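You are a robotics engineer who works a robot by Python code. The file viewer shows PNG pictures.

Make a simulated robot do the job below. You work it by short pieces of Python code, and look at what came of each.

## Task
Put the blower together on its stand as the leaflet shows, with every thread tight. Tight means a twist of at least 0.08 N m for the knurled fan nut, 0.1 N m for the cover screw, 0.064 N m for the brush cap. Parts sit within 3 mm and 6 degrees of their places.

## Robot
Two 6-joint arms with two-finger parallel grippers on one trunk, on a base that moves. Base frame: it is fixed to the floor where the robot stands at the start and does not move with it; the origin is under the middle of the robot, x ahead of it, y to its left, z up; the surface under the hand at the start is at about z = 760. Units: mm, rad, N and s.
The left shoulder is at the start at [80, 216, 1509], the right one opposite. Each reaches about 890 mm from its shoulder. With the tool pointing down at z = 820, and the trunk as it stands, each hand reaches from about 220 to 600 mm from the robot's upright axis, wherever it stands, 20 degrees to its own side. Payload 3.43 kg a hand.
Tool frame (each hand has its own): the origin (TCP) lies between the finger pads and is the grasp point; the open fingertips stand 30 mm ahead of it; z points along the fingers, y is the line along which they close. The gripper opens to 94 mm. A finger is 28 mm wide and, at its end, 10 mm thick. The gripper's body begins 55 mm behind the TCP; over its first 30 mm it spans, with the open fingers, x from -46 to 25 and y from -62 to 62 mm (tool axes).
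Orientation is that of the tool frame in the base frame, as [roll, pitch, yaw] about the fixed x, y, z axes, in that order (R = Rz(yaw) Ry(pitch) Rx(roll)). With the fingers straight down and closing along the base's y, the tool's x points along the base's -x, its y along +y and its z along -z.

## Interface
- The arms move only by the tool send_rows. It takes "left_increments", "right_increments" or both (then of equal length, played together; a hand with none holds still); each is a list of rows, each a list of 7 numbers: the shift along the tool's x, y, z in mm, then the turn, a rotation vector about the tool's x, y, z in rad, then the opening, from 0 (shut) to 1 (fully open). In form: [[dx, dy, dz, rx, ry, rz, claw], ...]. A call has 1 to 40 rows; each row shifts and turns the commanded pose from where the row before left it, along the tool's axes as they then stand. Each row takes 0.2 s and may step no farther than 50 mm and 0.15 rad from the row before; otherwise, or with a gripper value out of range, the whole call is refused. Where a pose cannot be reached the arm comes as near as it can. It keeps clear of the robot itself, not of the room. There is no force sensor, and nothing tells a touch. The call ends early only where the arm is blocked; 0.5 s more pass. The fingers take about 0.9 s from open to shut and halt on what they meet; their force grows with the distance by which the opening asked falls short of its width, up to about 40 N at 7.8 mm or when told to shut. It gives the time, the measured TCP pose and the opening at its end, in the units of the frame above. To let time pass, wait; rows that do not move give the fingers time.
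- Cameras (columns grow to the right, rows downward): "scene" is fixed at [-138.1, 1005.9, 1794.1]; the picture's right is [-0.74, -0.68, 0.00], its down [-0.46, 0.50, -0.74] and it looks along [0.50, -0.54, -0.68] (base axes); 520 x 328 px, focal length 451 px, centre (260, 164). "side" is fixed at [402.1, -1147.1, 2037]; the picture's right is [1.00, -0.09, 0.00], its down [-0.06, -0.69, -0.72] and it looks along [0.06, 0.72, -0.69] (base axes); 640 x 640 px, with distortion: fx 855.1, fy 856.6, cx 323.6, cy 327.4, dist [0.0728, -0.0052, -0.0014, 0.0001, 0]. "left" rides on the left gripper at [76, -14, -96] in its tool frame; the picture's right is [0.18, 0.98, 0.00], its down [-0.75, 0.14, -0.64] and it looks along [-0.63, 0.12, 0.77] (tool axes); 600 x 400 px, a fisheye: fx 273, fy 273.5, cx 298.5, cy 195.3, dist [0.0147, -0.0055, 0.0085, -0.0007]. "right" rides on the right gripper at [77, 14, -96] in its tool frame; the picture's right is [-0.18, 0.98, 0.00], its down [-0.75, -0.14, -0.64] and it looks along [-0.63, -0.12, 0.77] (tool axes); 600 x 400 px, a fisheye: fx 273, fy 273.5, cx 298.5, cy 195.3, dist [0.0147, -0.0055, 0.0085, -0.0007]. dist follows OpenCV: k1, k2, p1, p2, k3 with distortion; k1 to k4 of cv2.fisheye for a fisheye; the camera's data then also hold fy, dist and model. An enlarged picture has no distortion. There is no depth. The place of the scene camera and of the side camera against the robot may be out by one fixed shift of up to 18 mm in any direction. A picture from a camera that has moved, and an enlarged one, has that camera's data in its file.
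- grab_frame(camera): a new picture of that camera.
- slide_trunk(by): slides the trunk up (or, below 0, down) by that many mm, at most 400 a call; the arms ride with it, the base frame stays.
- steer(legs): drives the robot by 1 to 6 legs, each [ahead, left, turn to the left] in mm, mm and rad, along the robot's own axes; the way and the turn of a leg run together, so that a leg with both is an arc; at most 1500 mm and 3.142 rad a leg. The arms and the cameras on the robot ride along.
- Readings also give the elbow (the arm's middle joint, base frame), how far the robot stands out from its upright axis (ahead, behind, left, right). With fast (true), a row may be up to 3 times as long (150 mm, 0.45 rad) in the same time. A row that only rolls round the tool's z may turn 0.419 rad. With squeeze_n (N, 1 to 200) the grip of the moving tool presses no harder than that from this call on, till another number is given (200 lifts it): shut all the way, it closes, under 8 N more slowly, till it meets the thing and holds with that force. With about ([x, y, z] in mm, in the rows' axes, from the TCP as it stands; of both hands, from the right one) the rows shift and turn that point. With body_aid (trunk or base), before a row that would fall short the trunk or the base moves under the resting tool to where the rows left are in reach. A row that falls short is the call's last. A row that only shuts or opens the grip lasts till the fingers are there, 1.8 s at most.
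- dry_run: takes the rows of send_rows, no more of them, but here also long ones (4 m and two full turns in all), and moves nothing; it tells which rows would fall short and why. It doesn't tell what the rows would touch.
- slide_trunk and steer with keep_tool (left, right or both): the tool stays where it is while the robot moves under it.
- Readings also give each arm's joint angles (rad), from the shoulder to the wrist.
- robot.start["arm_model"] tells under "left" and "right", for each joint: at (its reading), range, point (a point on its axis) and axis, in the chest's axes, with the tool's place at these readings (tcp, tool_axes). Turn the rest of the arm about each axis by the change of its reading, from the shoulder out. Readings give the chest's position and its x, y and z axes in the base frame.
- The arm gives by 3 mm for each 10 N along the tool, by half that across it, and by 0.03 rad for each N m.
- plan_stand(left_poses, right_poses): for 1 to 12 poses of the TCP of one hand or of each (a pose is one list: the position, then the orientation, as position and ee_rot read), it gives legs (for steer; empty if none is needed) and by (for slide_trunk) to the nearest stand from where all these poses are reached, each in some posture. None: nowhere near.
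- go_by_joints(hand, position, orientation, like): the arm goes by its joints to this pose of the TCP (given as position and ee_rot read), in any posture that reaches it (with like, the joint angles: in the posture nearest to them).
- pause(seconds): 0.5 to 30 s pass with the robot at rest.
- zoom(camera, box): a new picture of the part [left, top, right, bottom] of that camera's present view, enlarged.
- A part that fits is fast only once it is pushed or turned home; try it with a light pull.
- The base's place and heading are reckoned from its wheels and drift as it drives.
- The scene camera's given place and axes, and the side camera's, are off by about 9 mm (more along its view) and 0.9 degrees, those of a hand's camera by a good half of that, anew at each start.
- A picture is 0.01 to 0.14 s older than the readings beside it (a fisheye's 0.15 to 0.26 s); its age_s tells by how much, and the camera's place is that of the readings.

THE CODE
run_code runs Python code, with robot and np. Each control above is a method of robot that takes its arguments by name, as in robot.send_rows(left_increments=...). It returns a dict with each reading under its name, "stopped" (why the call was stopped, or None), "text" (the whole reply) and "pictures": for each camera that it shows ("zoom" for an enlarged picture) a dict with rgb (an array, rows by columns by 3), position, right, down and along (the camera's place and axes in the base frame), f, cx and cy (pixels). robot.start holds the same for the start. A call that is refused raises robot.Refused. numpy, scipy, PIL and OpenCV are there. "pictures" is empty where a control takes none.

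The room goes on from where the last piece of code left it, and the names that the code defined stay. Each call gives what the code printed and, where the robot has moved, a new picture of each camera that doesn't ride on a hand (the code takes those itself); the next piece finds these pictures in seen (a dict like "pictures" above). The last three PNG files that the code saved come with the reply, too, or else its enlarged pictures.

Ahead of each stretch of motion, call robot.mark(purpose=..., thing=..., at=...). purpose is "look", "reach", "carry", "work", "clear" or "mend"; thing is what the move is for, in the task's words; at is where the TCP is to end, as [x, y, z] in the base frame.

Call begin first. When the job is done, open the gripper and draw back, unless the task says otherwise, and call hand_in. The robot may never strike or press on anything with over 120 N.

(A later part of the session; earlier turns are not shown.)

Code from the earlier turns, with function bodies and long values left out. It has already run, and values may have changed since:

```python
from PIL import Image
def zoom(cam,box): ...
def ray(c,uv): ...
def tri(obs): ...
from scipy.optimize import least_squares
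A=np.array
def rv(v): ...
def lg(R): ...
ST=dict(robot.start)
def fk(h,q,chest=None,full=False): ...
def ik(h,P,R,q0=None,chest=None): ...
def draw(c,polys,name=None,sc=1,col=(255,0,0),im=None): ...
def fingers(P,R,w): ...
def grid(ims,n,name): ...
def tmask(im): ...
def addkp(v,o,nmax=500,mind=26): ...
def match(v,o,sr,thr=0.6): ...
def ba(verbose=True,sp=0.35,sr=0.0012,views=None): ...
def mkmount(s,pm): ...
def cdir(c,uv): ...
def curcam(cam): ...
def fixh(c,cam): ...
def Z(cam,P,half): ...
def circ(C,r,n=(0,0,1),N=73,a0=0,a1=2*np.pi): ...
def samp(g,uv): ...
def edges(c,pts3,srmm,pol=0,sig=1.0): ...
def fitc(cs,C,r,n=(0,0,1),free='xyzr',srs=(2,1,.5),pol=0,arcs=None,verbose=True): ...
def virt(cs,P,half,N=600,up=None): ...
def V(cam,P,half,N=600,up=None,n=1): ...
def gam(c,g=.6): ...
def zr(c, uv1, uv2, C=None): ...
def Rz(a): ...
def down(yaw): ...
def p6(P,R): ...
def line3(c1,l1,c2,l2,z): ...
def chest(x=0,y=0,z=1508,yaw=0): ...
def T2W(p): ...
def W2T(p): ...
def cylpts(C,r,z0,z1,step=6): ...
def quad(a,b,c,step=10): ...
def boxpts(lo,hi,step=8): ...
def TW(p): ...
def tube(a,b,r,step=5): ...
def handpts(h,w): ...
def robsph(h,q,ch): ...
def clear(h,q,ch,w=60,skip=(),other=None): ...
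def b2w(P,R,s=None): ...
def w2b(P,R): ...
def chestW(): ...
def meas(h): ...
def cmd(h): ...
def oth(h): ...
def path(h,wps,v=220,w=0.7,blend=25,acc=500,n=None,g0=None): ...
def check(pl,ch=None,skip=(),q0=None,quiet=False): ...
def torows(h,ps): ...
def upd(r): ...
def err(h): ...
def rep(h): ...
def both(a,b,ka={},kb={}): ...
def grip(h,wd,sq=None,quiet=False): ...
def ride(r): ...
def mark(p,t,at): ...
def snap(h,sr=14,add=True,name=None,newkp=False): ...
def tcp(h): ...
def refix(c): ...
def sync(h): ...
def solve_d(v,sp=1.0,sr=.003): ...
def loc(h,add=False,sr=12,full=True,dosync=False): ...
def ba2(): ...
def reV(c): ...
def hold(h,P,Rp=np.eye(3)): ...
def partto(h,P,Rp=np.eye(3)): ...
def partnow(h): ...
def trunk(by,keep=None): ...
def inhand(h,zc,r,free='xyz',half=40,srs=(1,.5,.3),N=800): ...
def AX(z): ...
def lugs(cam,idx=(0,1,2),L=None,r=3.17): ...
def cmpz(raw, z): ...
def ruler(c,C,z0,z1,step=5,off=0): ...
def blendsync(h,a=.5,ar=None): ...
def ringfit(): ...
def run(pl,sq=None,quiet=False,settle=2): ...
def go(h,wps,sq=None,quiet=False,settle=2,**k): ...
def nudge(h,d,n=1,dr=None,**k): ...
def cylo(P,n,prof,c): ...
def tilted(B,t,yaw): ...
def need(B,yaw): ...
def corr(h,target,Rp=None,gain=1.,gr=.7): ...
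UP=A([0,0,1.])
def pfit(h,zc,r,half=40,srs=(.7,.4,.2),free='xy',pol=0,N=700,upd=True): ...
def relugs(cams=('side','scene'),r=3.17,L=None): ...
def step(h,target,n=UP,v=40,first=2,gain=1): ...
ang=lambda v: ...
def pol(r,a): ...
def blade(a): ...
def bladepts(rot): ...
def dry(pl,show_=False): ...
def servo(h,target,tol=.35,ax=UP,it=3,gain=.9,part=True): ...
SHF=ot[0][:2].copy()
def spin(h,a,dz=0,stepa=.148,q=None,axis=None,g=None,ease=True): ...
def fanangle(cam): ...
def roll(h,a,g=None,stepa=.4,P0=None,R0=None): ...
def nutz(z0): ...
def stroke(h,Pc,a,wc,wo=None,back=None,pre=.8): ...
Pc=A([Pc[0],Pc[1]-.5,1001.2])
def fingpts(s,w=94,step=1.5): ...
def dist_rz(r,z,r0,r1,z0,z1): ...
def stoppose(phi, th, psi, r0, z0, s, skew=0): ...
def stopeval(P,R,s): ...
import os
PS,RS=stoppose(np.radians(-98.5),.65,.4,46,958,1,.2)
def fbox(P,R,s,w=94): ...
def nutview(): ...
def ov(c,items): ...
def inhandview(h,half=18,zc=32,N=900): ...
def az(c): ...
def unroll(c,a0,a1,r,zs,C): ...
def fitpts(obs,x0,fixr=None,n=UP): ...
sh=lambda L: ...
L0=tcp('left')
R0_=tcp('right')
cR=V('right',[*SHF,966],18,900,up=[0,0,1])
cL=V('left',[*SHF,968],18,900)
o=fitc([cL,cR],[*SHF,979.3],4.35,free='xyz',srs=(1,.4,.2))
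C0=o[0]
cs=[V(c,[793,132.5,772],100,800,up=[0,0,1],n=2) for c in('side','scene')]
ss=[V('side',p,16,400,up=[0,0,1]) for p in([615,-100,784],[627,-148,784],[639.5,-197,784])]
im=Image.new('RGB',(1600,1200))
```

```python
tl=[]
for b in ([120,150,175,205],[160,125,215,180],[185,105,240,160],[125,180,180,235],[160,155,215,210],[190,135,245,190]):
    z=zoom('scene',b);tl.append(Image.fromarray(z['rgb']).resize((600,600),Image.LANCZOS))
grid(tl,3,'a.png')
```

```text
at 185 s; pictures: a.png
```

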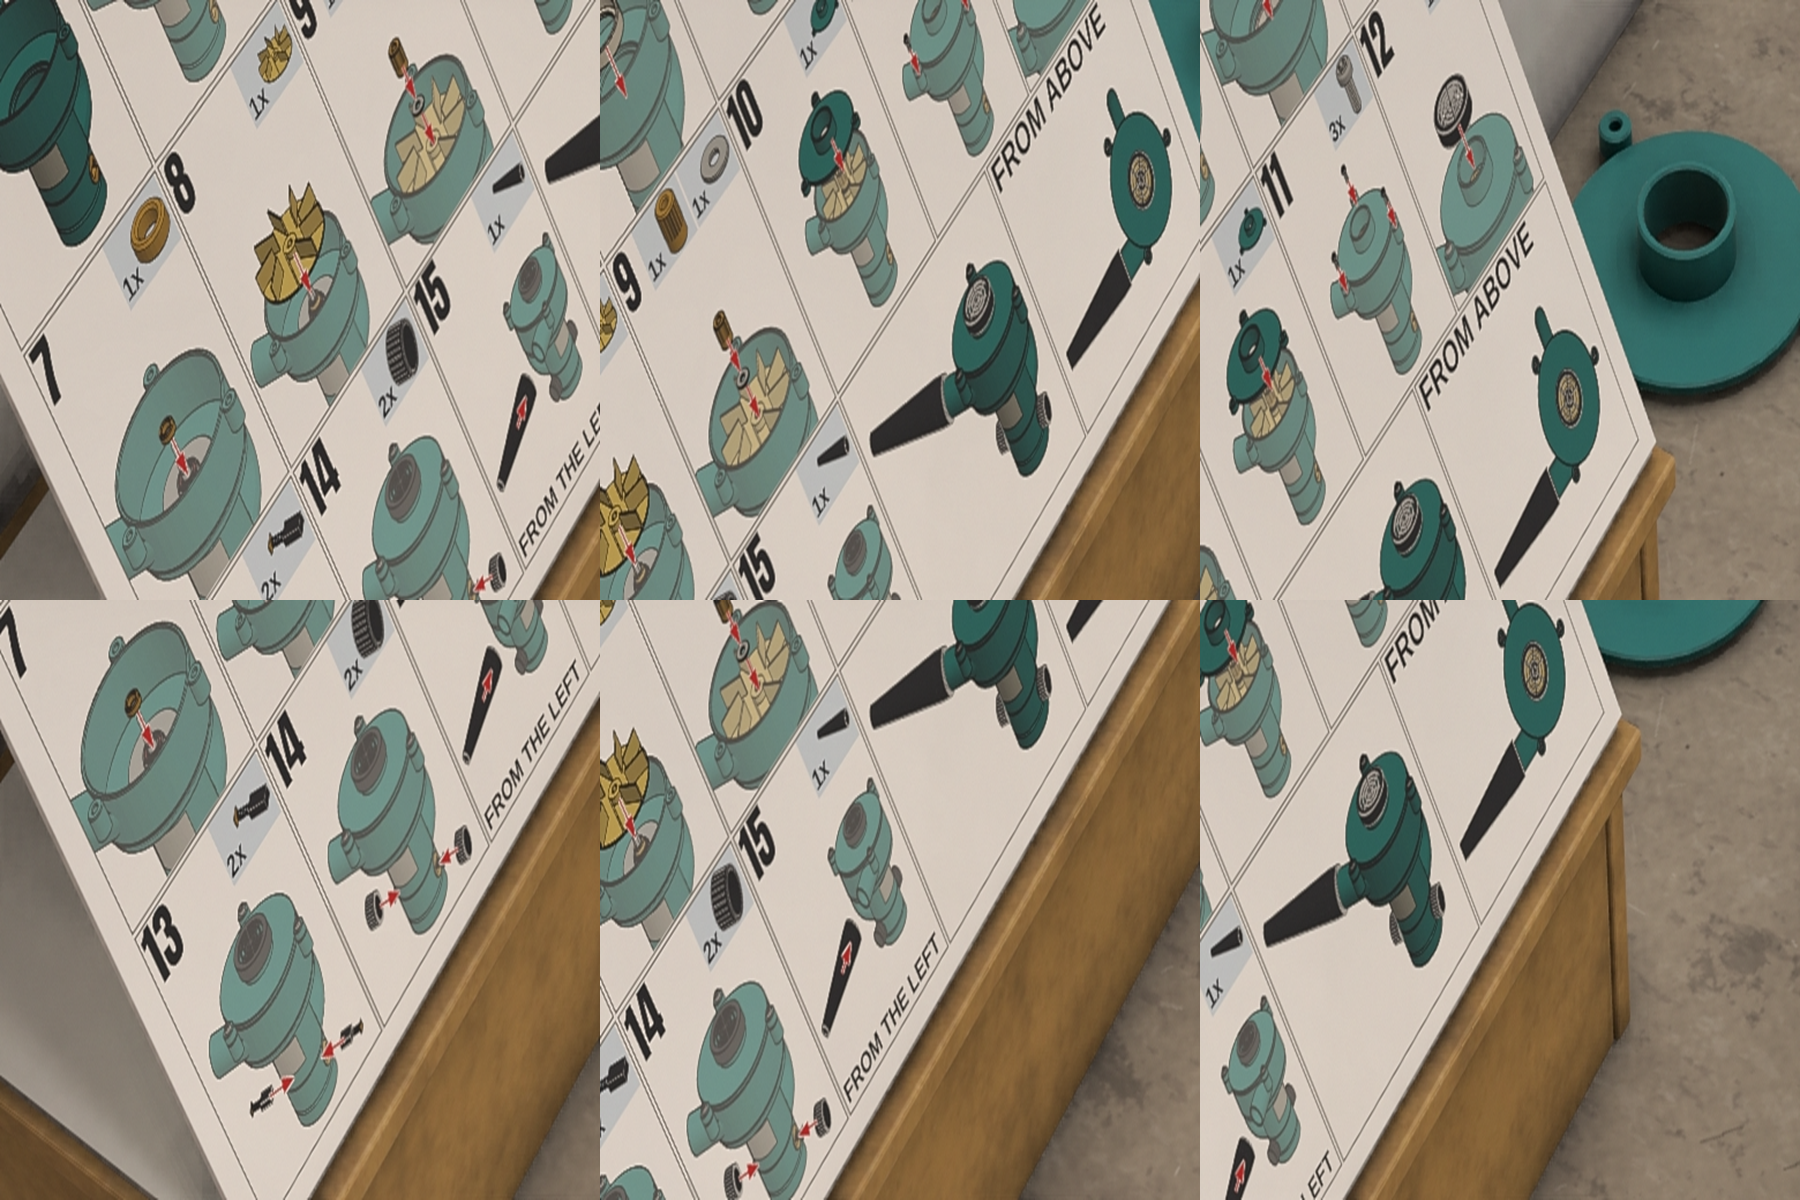

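```python
def tp(*o): return tri(*o)
e0=tri([cs[0],cs[1]],[(252,588),(1500-800,406)]) if False else None
for r_,z_ in((26,787),):
    print('collar in');oc=fitc(cs,[793,132.5,787],22.3,free='xyzr',srs=(2,1,.5))
EAR=[]
for p,use in(([740,79.4,771],(0,1)),([866.9,113.2,771],(0,1)),([773,206,771],(0,))):
    c_=[V(('side','scene')[i],p,16,400,up=[0,0,1]) for i in use]
    o=fitc(c_,p if len(use)==2 else [p[0],p[1],EAR[0][2]],3.3,free='xyzr' if len(use)==2 else 'xyr',srs=(2,1,.5,.3),pol=1);EAR.append(o[0])
    tl.append(draw(c_[0],[circ(*o)]))
EAR=A(EAR);print(EAR.mean(0),[np.degrees(np.arctan2(*(e-EAR.mean(0))[1::-1])).round(2) for e in EAR],[np.linalg.norm(e-EAR.mean(0)).round(2) for e in EAR])
C=oc[0]
od=fitc(cs[:1],[C[0],C[1],767],66.8,free='zr',srs=(2,1,.5))
grid([draw(gam(cs[0],.8),[circ(*oc),circ(C,26),circ(*od)]+[circ(e,3.3) for e in EAR]),draw(gam(cs[1],.8),[circ(*oc),circ(C,26),circ(*od)]+[circ(e,3.3) for e in EAR])],2,'a.png')
```

```text
collar in
C [793.46 133.13 784.97] r 21.92 tilt  res 0.06 inl 235 / 242
C [739.76  79.47 770.97] r 3.34 tilt  res 0.039 inl 242 / 242
C [866.75 113.59 770.97] r 3.33 tilt  res 0.044 inl 235 / 242
C [773.73 206.58 770.97] r 3.35 tilt  res 0.022 inl 121 / 121
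[793.413 133.213 770.971] [np.float64(-134.95), np.float64(-14.98), np.float64(105.02)] [np.float64(75.94), np.float64(75.91), np.float64(75.96)]
C [793.46 133.13 765.98] r 67.77 tilt  res 0.069 inl 100 / 121
at 185 s; pictures: a.png
```

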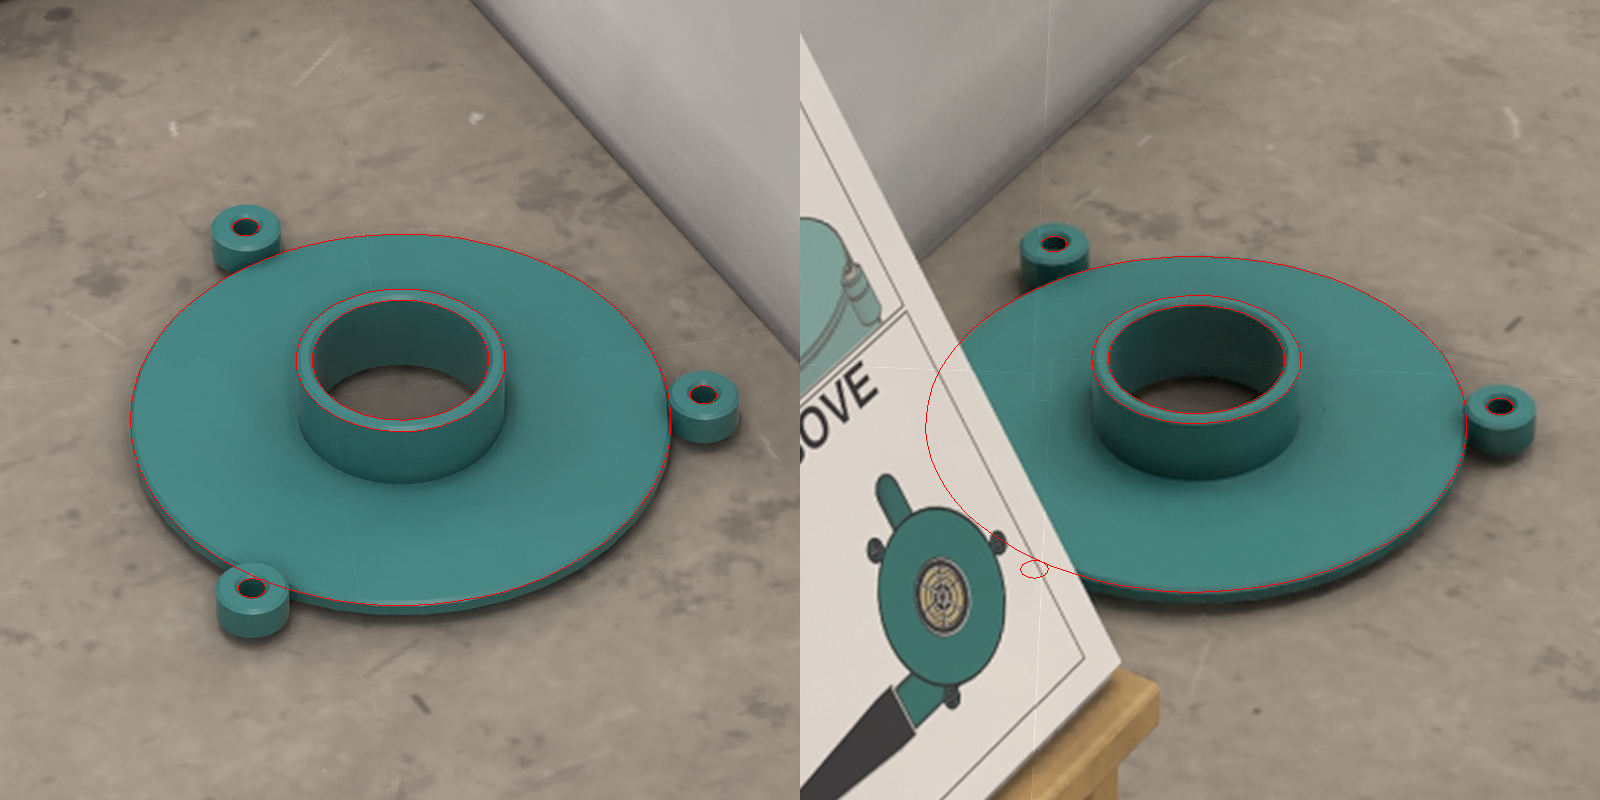

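```python
COV=A([793.43,133.17,758.96]);EANG=105.03
SCR=[]
for p,s_ in zip(([615,-100],[627,-148],[639.5,-197]),ss):
    o=fitc([s_],[p[0]+.8,p[1],783.0],5.5,free='xy',srs=(1,.5,.3),arcs=[(0,360)]);SCR.append(o[0])
print(SCR)
yL=np.radians(-85.4)
dT=-220
pl=both([(Pc+[0,0,42],None,None),([COV[0],COV[1],801.5+25-dT],down(yL),72)],[(PS-RS[:,2]*55+[0,-5,-4],RS,None),([615.8,-100,813.5+20-dT],down(1.2),26)],ka=dict(v=200,blend=15),kb=dict(v=180,blend=20))
qs,e=check(pl);print(dry(pl)['text'][:300])
ch=chestW();ch2=(ch[0]+[0,0,dT],ch[1])
for h in qs: print(h,{k:int(v) for k,v in clear(h,qs[h],ch2,72,(),(oth(h),qs[oth(h)],72)).items() if v<90})
print(ik('left',A([COV[0],COV[1],801]),down(yL),qs['left'],ch2))
print(ik('right',A([615.8,-100,813]),down(1.2),qs['right'],ch2))
```

```text
C [ 615.86 -100.03  783.  ] r 5.5 tilt  res 0.047 inl 82 / 121
C [ 627.62 -148.59  783.  ] r 5.5 tilt  res 0.049 inl 82 / 121
C [ 639.39 -197.14  783.  ] r 5.5 tilt  res 0.048 inl 74 / 121
[array([ 615.861, -100.028,  783.   ]), array([ 627.62 , -148.588,  783.   ]), array([ 639.385, -197.14 ,  783.   ])]
left rows 14 ikerr (1.2, 2) margin (0.0, 5) dq 0.2 q [-0.18  0.86  0.    0.68  0.   -1.54 -1.31] {'housing': (26, 0), 'wall': (35, 13), 'shaft': (11, 0), 'other': (28, 0)}
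right rows 14 ikerr (14.8, 7) margin (0.0, 5) dq 0.14 q [-0.2   0.26  0.    1.71  0.   -1.98 -0.99] {'housing': (5, 0), 'shaft': (2, 0), 'other': (28, 0)}
right hand would fall short: row 6, 7, 8, 9, 10, 11 (row 6: joint 5 at its end (1 is at the shoulder); short by 17.0 mm and 0.14 rad; another posture of the arm reaches the last pose; with body_aid the robot looks for a place from which the rows are in reach)
left {'housing': 12, 'leaflet': 87, 'wall': 35, 'shaft': 21, 'table': 37}
right {'block': 21, 'table': 44}
(array([-0.18 ,  0.897,  0.   ,  0.52 ,  0.   , -1.417, -1.312]), 5.985481372611455e-09)
(array([-0.204,  0.246,  0.   ,  1.669,  0.   , -1.915, -0.994]), 3.697548641412153e-10)
at 185 s; pictures: scene, side
```

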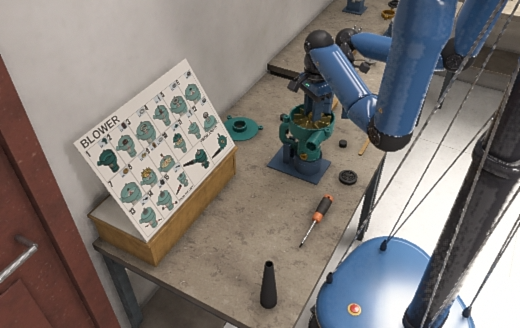

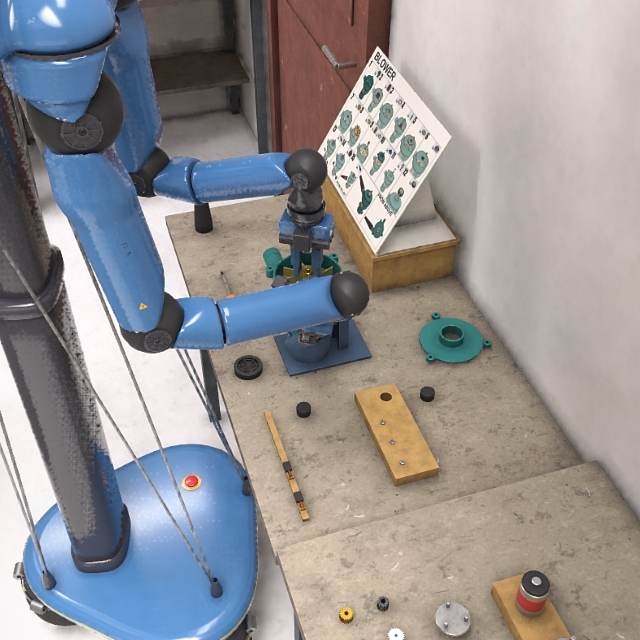

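```python
def lean(yaw,t,az):
    "tool down with given yaw, then its tip leaned by t toward azimuth az"
    return rv(np.cross([0,0,-1.],[np.cos(az),np.sin(az),0])*t)@down(yaw)
for dT,t,y in [(-220,0,yL),(-205,0,yL),(-198,0,yL),(-170,.1,-.18),(-150,.15,-.18),(-130,.25,-.18),(-110,.35,-.18)]:
    ch2=(ch[0]+[0,0,dT],ch[1]);R=lean(y,t,-.18);P=A([COV[0],COV[1],801.5])
    q,e=ik('left',P,R,qs['left'],ch2);pts=fk('left',q,ch2,True)[2]
    print(dT,t,round(e,1),q.round(2),pts[3].round(0),pts[5].round(0),{k:int(v) for k,v in clear('left',q,ch2,72).items() if v<90})
```

```text
-220 0 0.0 [-0.18  0.9   0.    0.52  0.   -1.42 -1.31] [ 490.  188. 1091.] [ 793.  133. 1007.] {'housing': 16, 'leaflet': 89, 'wall': 35, 'shaft': 28, 'table': 12}
-205 0 0.0 [-0.18  0.96  0.    0.35  0.   -1.31 -1.31] [ 501.  186. 1124.] [ 793.  133. 1007.] {'housing': 42, 'leaflet': 89, 'wall': 35, 'shaft': 54, 'table': 12}
-198 0 1.1 [-0.18  1.01  0.    0.22  0.   -1.22 -1.31] [ 510.  184. 1149.] [ 792.  133. 1007.] {'housing': 61, 'leaflet': 89, 'wall': 36, 'shaft': 73, 'table': 12}
-170 0.1 0.0 [-0.18  0.87  0.    0.41  0.   -1.18 -0.  ] [ 485.  189. 1133.] [ 773.  137. 1005.] {'housing': 42, 'wall': 37, 'shaft': 55, 'table': 11}
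-150 0.15 0.0 [-0.18  0.87  0.    0.33  0.   -1.05 -0.  ] [ 485.  189. 1153.] [ 763.  139. 1004.] {'housing': 52, 'wall': 40, 'shaft': 65, 'table': 10}
-130 0.25 0.0 [-0.18  0.76  0.    0.46  0.   -0.98 -0.  ] [ 462.  193. 1142.] [ 743.  142. 1000.] {'housing': 38, 'wall': 47, 'shaft': 51, 'table': 9}
-110 0.35 0.0 [-0.18  0.71  0.    0.49  0.   -0.84 -0.  ] [ 448.  196. 1146.] [724. 146. 994.] {'housing': 30, 'wall': 53, 'shaft': 44, 'table': 9}
at 185 s; pictures: none, as the robot has not moved
```

```python
dT=-210
Rm=RS@rv(lg(RS.T@down(1.2))*.55)
pl=both([(Pc+[0,0,30],None,None),([COV[0],COV[1],801.5+22-dT],down(yL),72)],[(PS-RS[:,2]*45+[0,-5,-4],RS,None),([565,-75,1000],Rm,50),([615.8,-100,813.5+17-dT],down(1.2),26)],ka=dict(v=200,blend=12),kb=dict(v=200,blend=20))
qs,e=check(pl);print(dry(pl)['text'][:300])
print([(p.round(0).tolist(),round(g)) for p,r,g in pl['left'][:6]])
ch2=(ch[0]+[0,0,dT],ch[1])
for h in qs: print(h,{k:int(v) for k,v in clear(h,qs[h],ch2,72,(),(oth(h),qs[oth(h)],72)).items() if v<90})
```

```text
left rows 14 ikerr (0.0, 13) margin (0.03, 5) dq 0.2 q [-0.18  0.87  0.    0.61  0.   -1.48 -1.31] {'housing': (26, 0), 'wall': (35, 13), 'shaft': (10, 0), 'other': (28, 0)}
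right rows 14 ikerr (0.4, 6) margin (0.0, 5) dq 0.14 q [-0.2   0.25  0.    1.69  0.   -1.94 -0.99] {'housing': (5, 0), 'shaft': (2, 0), 'other': (28, 0)}
every row is in reach
[([487.0, 126.0, 1006.0], 28), ([487.0, 126.0, 1022.0], 28), ([506.0, 127.0, 1031.0], 31), ([535.0, 127.0, 1032.0], 35), ([565.0, 128.0, 1032.0], 39), ([595.0, 129.0, 1032.0], 44)]
left {'housing': 23, 'leaflet': 88, 'wall': 35, 'shaft': 34, 'table': 34}
right {'block': 18, 'table': 41}
at 185 s; pictures: scene, side
```

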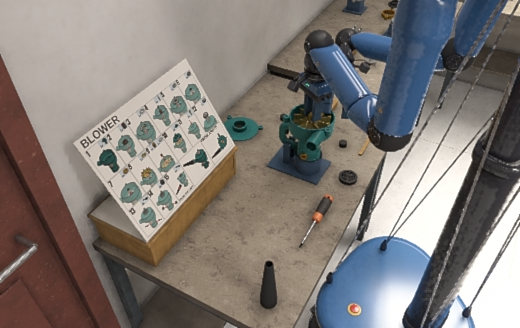

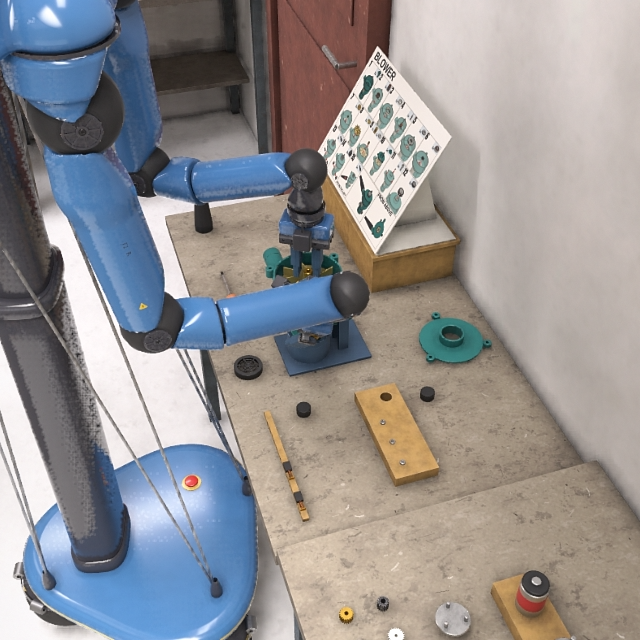

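```python
mark('reach','cover',[COV[0],COV[1],801.5])
run(pl)
fanangle('side')
L2=relugs()
print(ST['left_elbow'] if 'left_elbow' in ST else [k for k in ST])
```

```text
left t 189.1 pos [ 793.   134.5 1033.2] err [-0.4  1.4 -0.3] [-0.  4.  3.] w 71.5 q [-0.18  0.87  0.    0.62  0.   -1.49 -1.31] chest z 1508.0
right t 189.1 pos [ 616.6 -102.2 1040.2] err [ 0.8 -2.2 -0.3] [0. 1. 3.] w 26.1 q [-0.2   0.24  0.    1.7   0.   -1.94 -1.  ] chest z 1508.0
fan angle 11.25
lugs moved [[0.18, 0.01], [-0.24, 0.14], [-0.08, 0.66]] centre [489.02 126.63 970.83] angle 13.08
[484.9, 188.6, 1300.7]
at 189 s; pictures: scene, side, 1031_zoom.png, 1032_zoom.png, 1033_zoom.png
```

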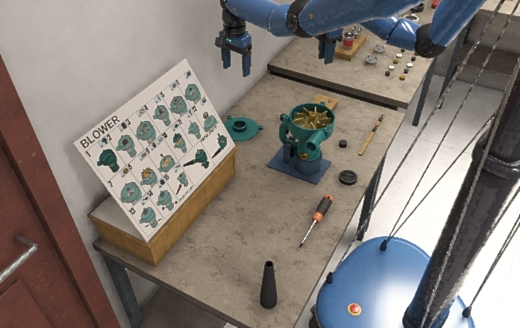

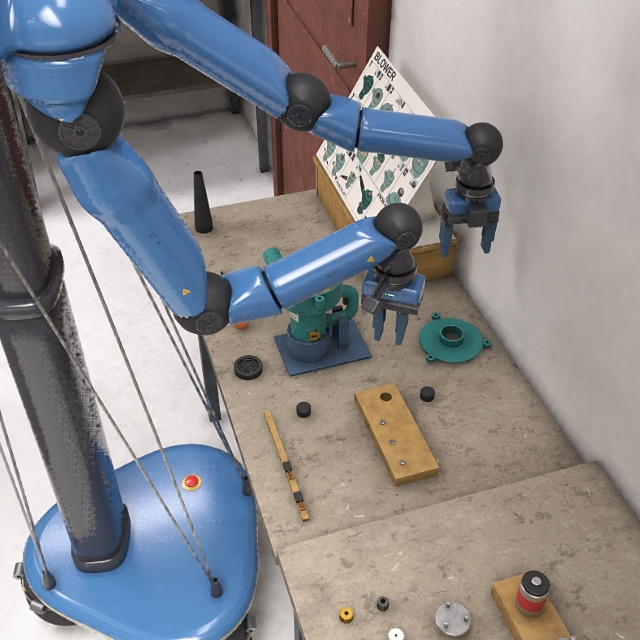

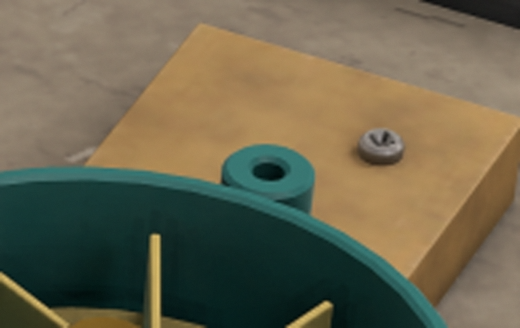

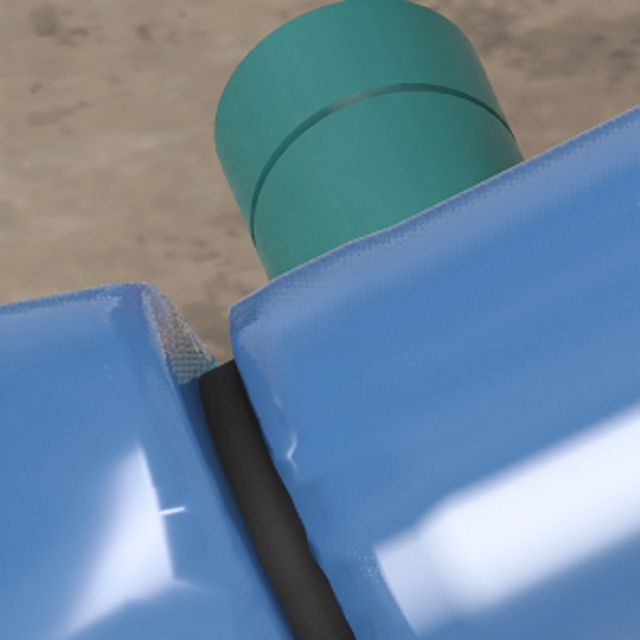

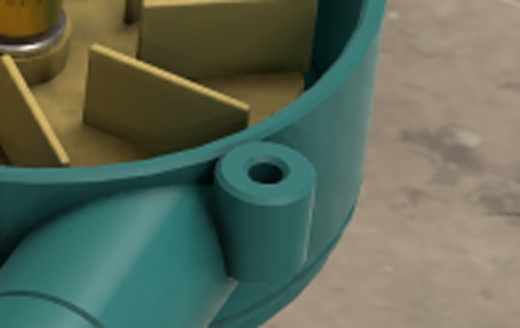

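```python
print(ST['right_elbow'])
trunk(-210)
loc('left');loc('right')
cl=V('left',COV+[0,0,20],95,900);cr=V('right',SCR[0],25,900)
oc=fitc([cl],COV+[0,0,26],21.92,free='xy',srs=(1,.5,.3))
grid([draw(cl,[circ(*oc)]+[circ(e,3.3) for e in EAR]+fingers(*tcp('left'),72)),draw(cr,[circ(SCR[0],5.5)]+fingers(*tcp('right'),26))],2,'a.png')
```

```text
[310.0, -163.5, 1165.6]
left t 192.1 pos [795.1 134.7 822.9] err [ 1.7  1.6 -1.1] [-0.  4.  1.] w 71.5 q [-0.18  0.87  0.    0.61  0.   -1.48 -1.31] chest z 1298.5
right t 192.1 pos [ 613.9 -102.   831.1] err [-1.9 -2.   0.1] [0. 1. 1.] w 26.1 q [-0.2   0.24  0.    1.7   0.   -1.94 -1.  ] chest z 1298.5
loc left (119, 0.15, array([0.05, 0.04, 0.06])) d [ 0.06 -1.46 -0.36] [ 0.2  1.5 -0.7] tcp [794.25 135.41 823.76] -cmd [ 0.82  2.24 -0.24] [1.7 4.5 0.6]
loc right (188, 0.15, array([0.03, 0.03, 0.02])) d [ 0.98  0.02 -0.08] [-0.   0.1  0.9] tcp [ 615.36 -101.92  830.84] -cmd [-0.44 -1.92 -0.16] [-0.4 -1.1  1.8]
C [793.59 133.15 784.96] r 21.92 tilt  res 0.049 inl 103 / 121
at 192 s; pictures: scene, side, a.png
```

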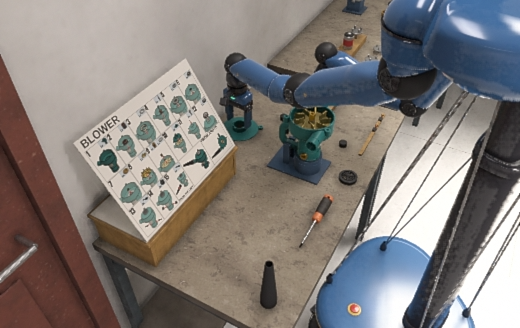

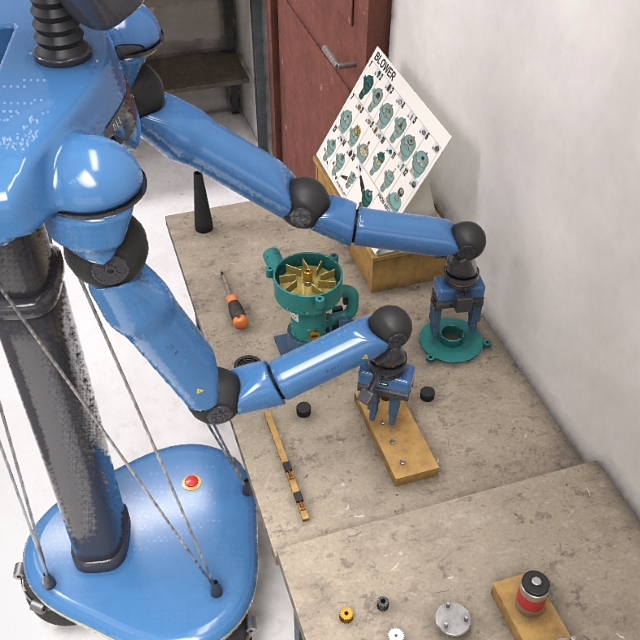

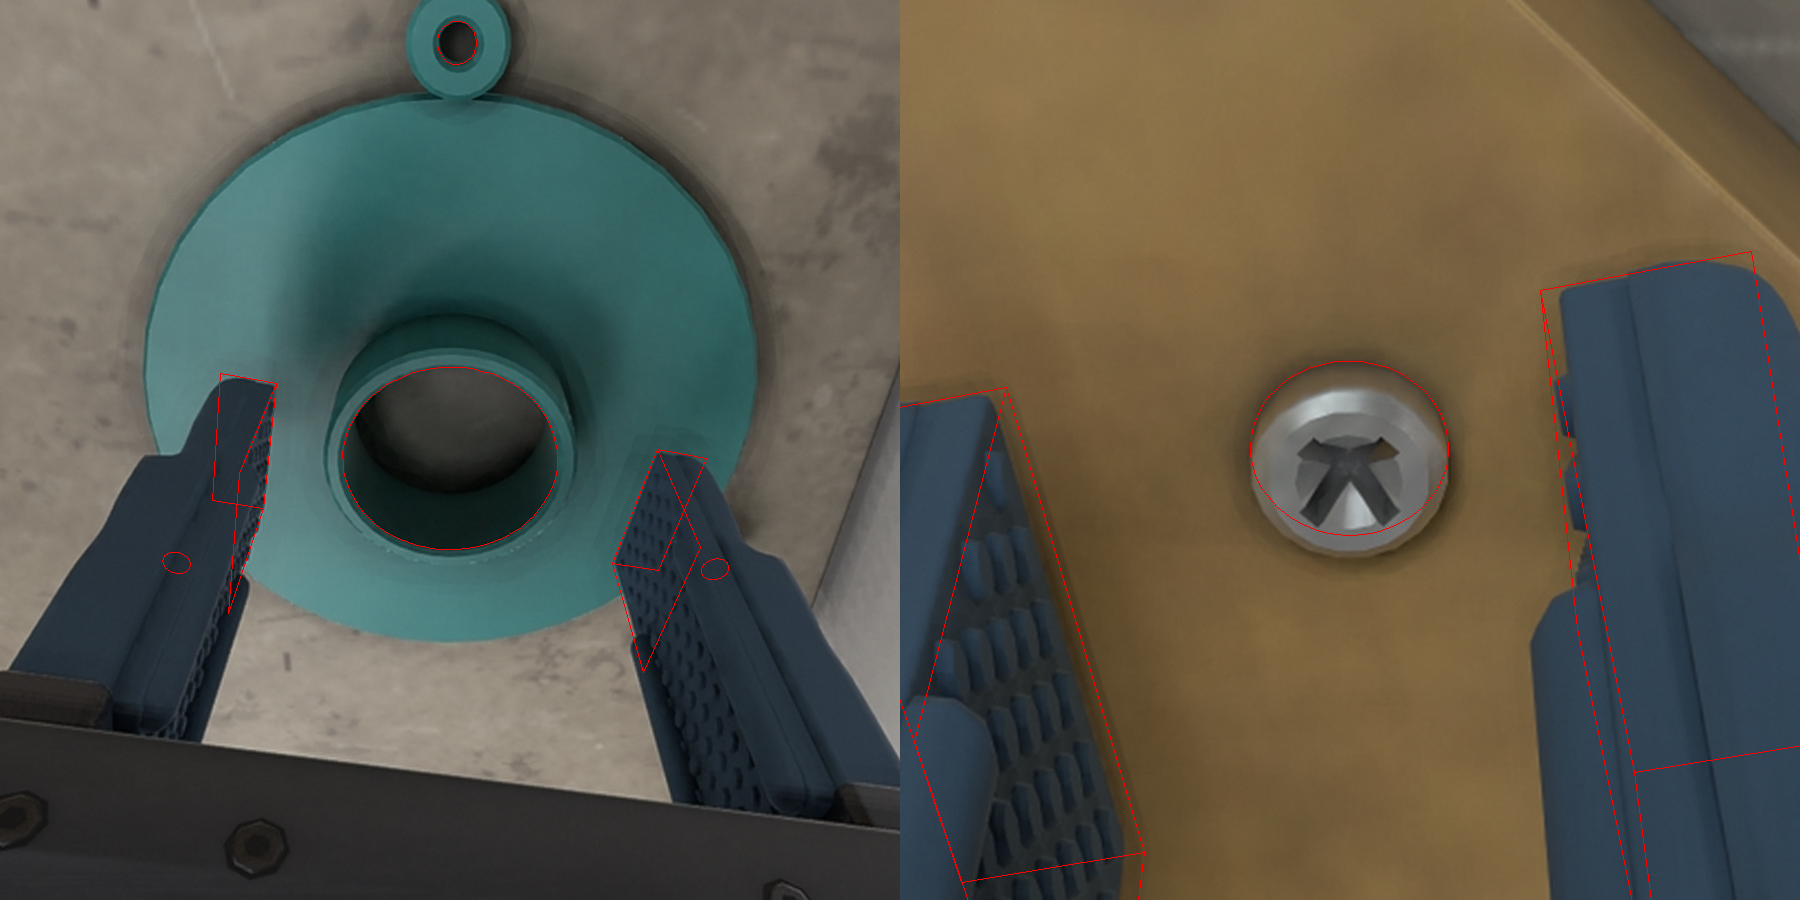

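```python
cr=V('right',SCR[0]+[0,0,2],9,600);csd=V('side',SCR[0]+[0,0,2],9,600,up=[0,0,1]);csc=V('scene',SCR[0]+[0,0,2],9,600,up=[0,0,1])
it=[(783,5.5),(785.5,5.5),(787,4.1)]
grid([draw(c,[circ([*SCR[0][:2],z],r) for z,r in it]) for c in(cr,csd,csc)],3,'a.png')
L2=lugs('side')
```

```text
lugs side [[0.13, -0.01], [-0.24, 0.16], [0.0, 0.3]]
at 192 s; pictures: a.png
```

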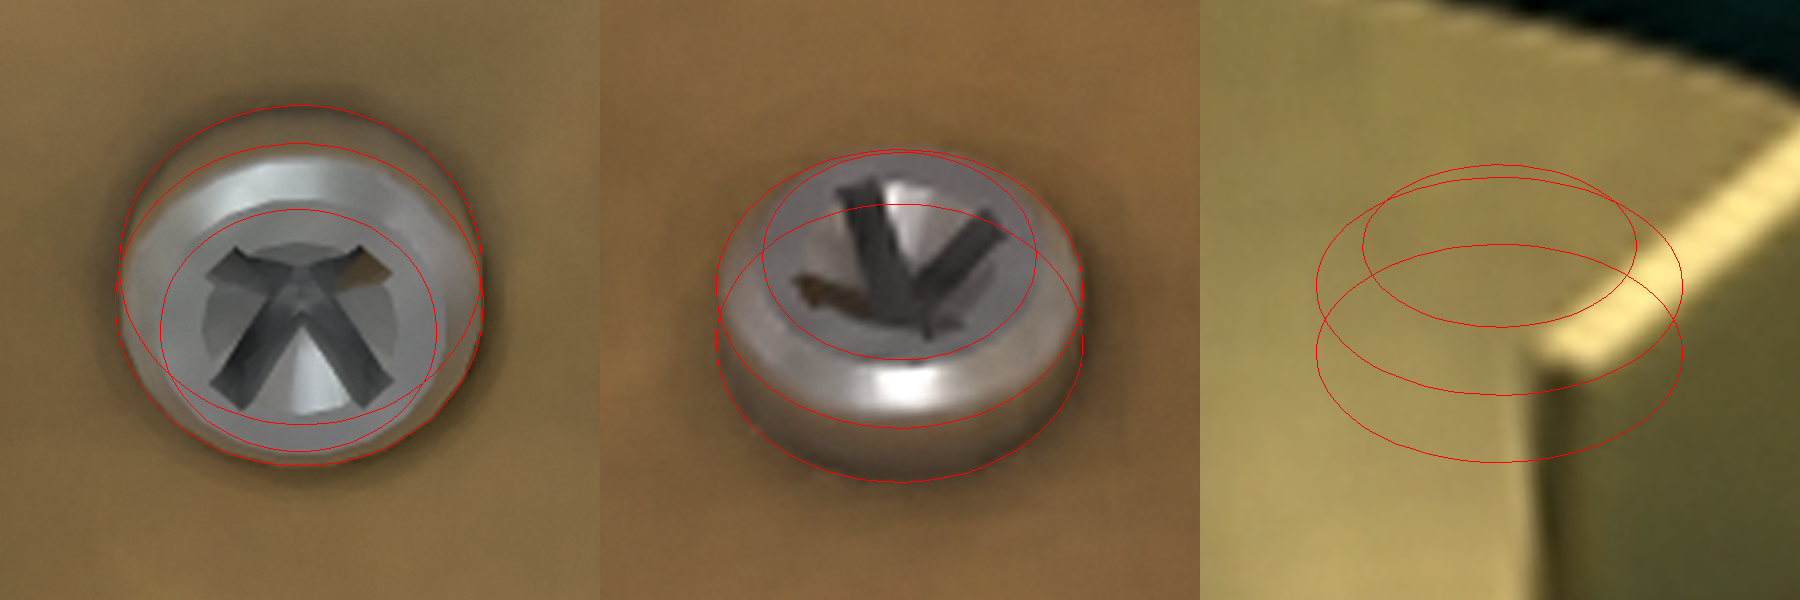

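```python
blendsync('left',.8,.6);blendsync('right',.8,.6)
yR=1.2
pl=both([([COV[0]+.1,COV[1],801.3],down(yL),62)],[([*SCR[0][:2],815.6],down(yR),17)],ka=dict(v=60,blend=1),kb=dict(v=60,blend=1))
run(pl);loc('left');loc('right')
cl=V('left',COV+[0,0,20],45,600);cr=V('right',SCR[0],20,600);csd=V('side',SCR[0]+[0,0,2],20,600,up=[0,0,1])
grid([draw(cl,fingers(*tcp('left'),62)),draw(cr,[circ(SCR[0],5.5)]+fingers(*tcp('right'),17)),csd],3,'a.png')
```

```text
left t 193.3 pos [792.4 132.9 799.3] err [-1.1 -0.2 -2. ] [-5. -1. -0.] w 61.6 q [-0.18  0.91  0.    0.47  0.   -1.37 -1.31] chest z 1298.4
right t 193.3 pos [ 615.2 -100.   814.4] err [-0.7  0.  -1.2] [0. 1. 1.] w 17.4 q [-0.2   0.24  0.    1.66  0.   -1.89 -1.  ] chest z 1298.4
loc left (87, 0.14, array([0.04, 0.04, 0.05])) d [ 2.12 -1.3   0.98] [ 1.3  1.2 -2.2] tcp [793.05 133.15 801.03] -cmd [-0.48 -0.02 -0.27] [-2.   0.8  0.6]
loc right (168, 0.14, array([0.03, 0.02, 0.02])) d [ 0.45 -0.93 -0.78] [-0.6  1.1 -0.8] tcp [ 614.92 -100.42  815.69] -cmd [-0.94 -0.39  0.09] [-1.1  1.1  1.5]
at 193 s; pictures: scene, side, a.png
```

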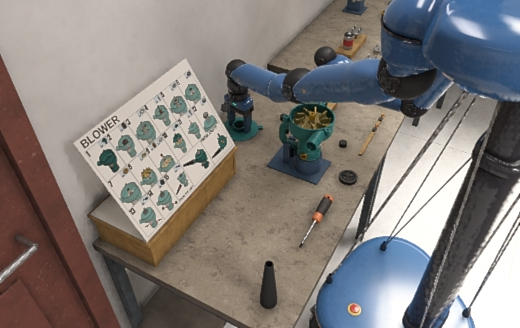

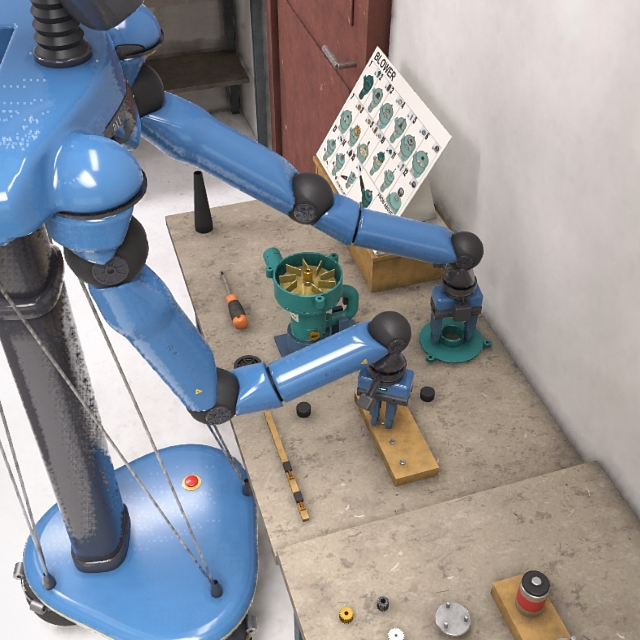

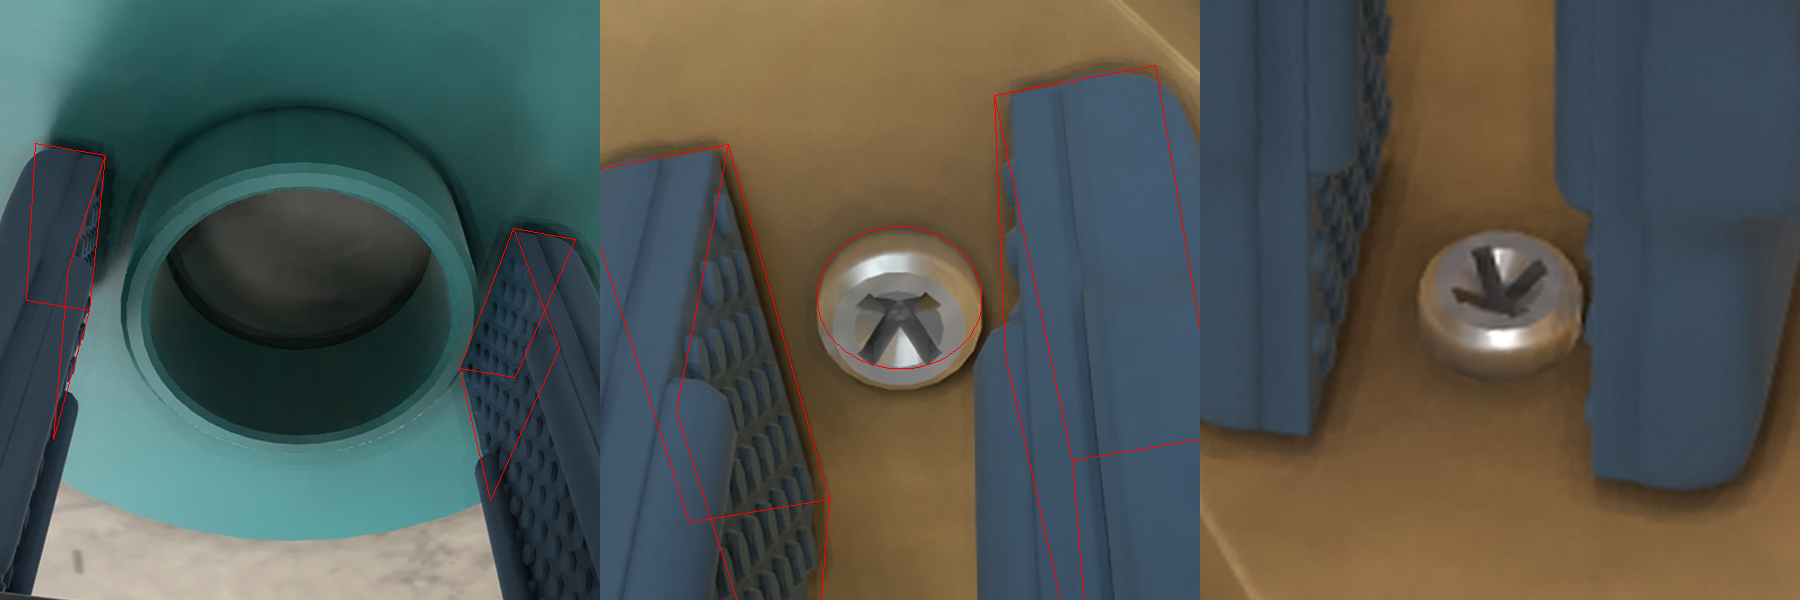

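```python
P,R=cmd('right');d=A([*SCR[0][:2],814.15])-tcp('right')[0]
Pl,Rl=cmd('left')
run({'right':[(P+d,R,17)],'left':[(Pl,Rl,53),(Pl,Rl,46),(Pl,Rl,46)]});loc('right');loc('left')
```

```text
right t 194.5 pos [ 615.3 -101.   813.5] err [-1.5 -1.4 -0.6] [0. 1. 1.] w 17.4 q [-0.2   0.24  0.    1.65  0.   -1.89 -1.  ] chest z 1298.4
left t 194.5 pos [792.6 133.2 799. ] err [-0.9  0.1 -2.3] [-5. -1. -0.] w 51.3 q [-0.18  0.91  0.    0.46  0.   -1.37 -1.31] chest z 1298.4
loc right (176, 0.14, array([0.03, 0.02, 0.02])) d [0.91 1.07 0.96] [-1.3 -0.8  1.3] tcp [ 615.34 -100.39  813.9 ] -cmd [-1.46 -0.76 -0.16] [-1.6  0.1  1.4]
loc left (93, 0.13, array([0.04, 0.04, 0.06])) d [ 1.44 -0.82  0.26] [ 1.2  0.7 -2.3] tcp [792.51 133.9  800.01] -cmd [-1.02  0.73 -1.29] [-2.3  1.1  0.7]
at 195 s; pictures: scene, side, 1074_zoom.png, 1075_zoom.png, 1076_zoom.png
```

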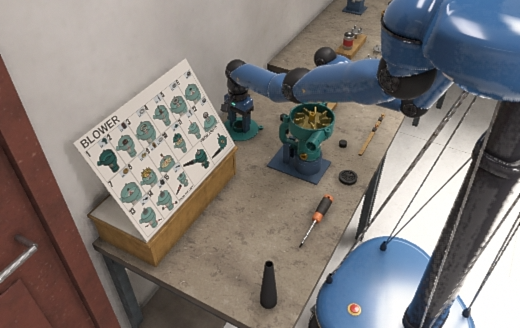

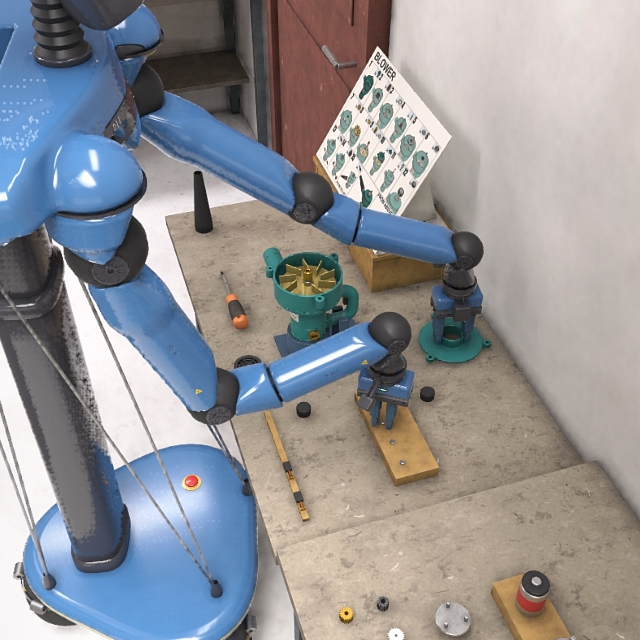

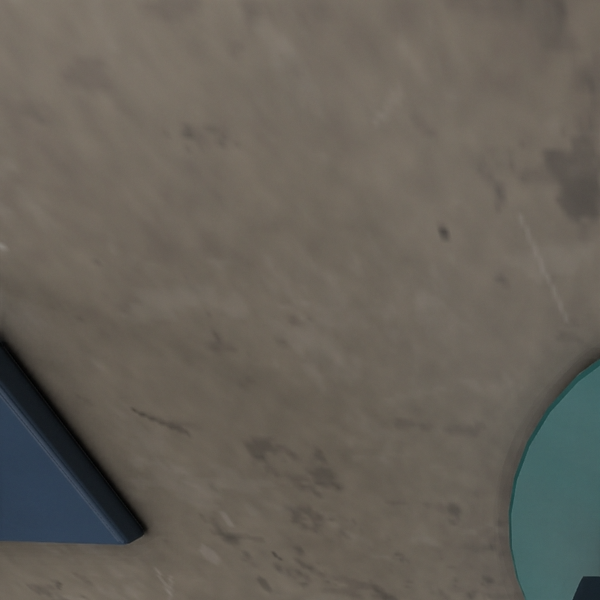

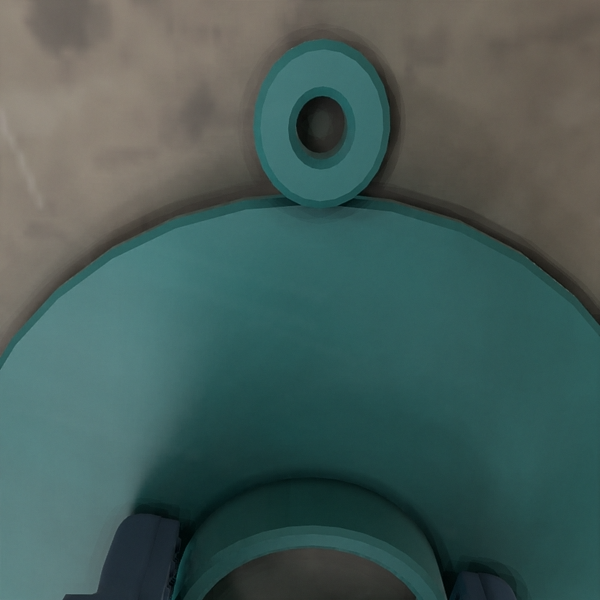

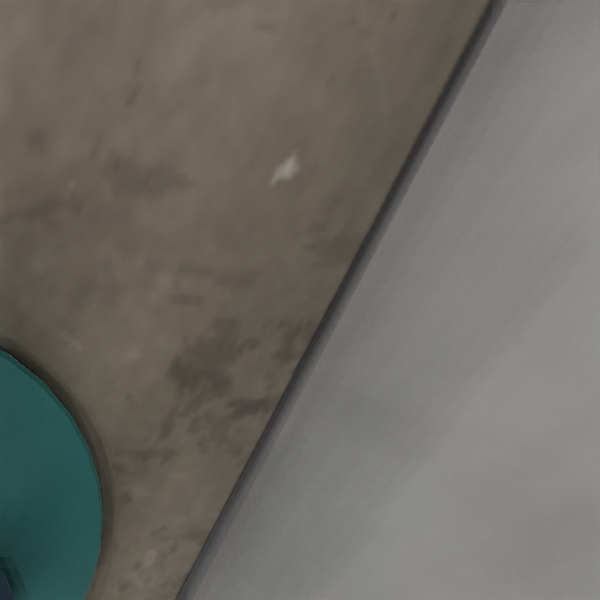

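```python
P,R=cmd('right')
run({'right':[(P,R,12),(P,R,5.5),(P,R,5.5)]});loc('right');loc('left')
E2=[]
for e in EAR:
    c_=V('side',e,14,400,up=[0,0,1]);o=fitc([c_],e,3.34,free='xy',srs=(1.5,.7,.3),pol=1);E2.append(o[0])
E2=A(E2);cc=E2.mean(0);an=np.mean([np.degrees(np.arctan2(*(e-cc)[1::-1]))-a for e,a in zip(E2,(-240,-120,0))]);print(cc,an)
o=fitc([V('left',E2[2],14,400)],E2[2],3.34,free='xy',srs=(1.5,.7,.3),pol=1)
hold('left',cc,Rz(np.radians(an)))   # reference: centre of the ears' top plane, x toward the camera-side ear
cr=V('right',SCR[0]+[0,0,2],12,600);o=fitc([cr],SCR[0]+[0,0,4],4.3,free='xy',srs=(.7,.4,.2))
hold('right',[*o[0][:2],783.])
grid([draw(cr,[circ(*o)]),V('side',SCR[0]+[0,0,2],20,600,up=[0,0,1])],2,'a.png')
```

```text
right t 196.3 pos [ 615.8 -101.   813.5] err [-1.  -1.4 -0.6] [0. 1. 1.] w 9.8 q [-0.2   0.24  0.    1.65  0.   -1.89 -1.  ] chest z 1298.4
loc right (185, 0.14, array([0.03, 0.02, 0.02])) d [0.9  1.12 0.99] [-1.2 -0.7  1.4] tcp [ 615.83 -100.47  813.92] -cmd [-0.98 -0.84 -0.15] [-1.7  0.4  1.2]
loc left (95, 0.13, array([0.04, 0.04, 0.06])) d [ 1.49 -0.8   0.13] [ 1.5  1.3 -2.4] tcp [792.6  133.84 799.88] -cmd [-0.93  0.67 -1.42] [-1.8  1.4  0.7]
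C [738.93  79.56 770.97] r 3.34 tilt  res 0.028 inl 121 / 121
C [865.94 113.58 770.97] r 3.34 tilt  res 0.029 inl 121 / 121
C [772.79 206.51 770.97] r 3.34 tilt  res 0.155 inl 5 / 121
[792.552 133.217 770.971] 105.04213003852188
C [773.   206.59 770.97] r 3.34 tilt  res 0.035 inl 105 / 121
hold left [-0.57 -0.05 28.91] [-0.002 -0.002 -1.   ]
C [ 616.09 -100.15  787.  ] r 4.3 tilt  res 0.015 inl 70 / 121
hold right [-0.45 -0.12 30.92] [ 0.002 -0.    -1.   ]
at 196 s; pictures: scene, side, a.png
```

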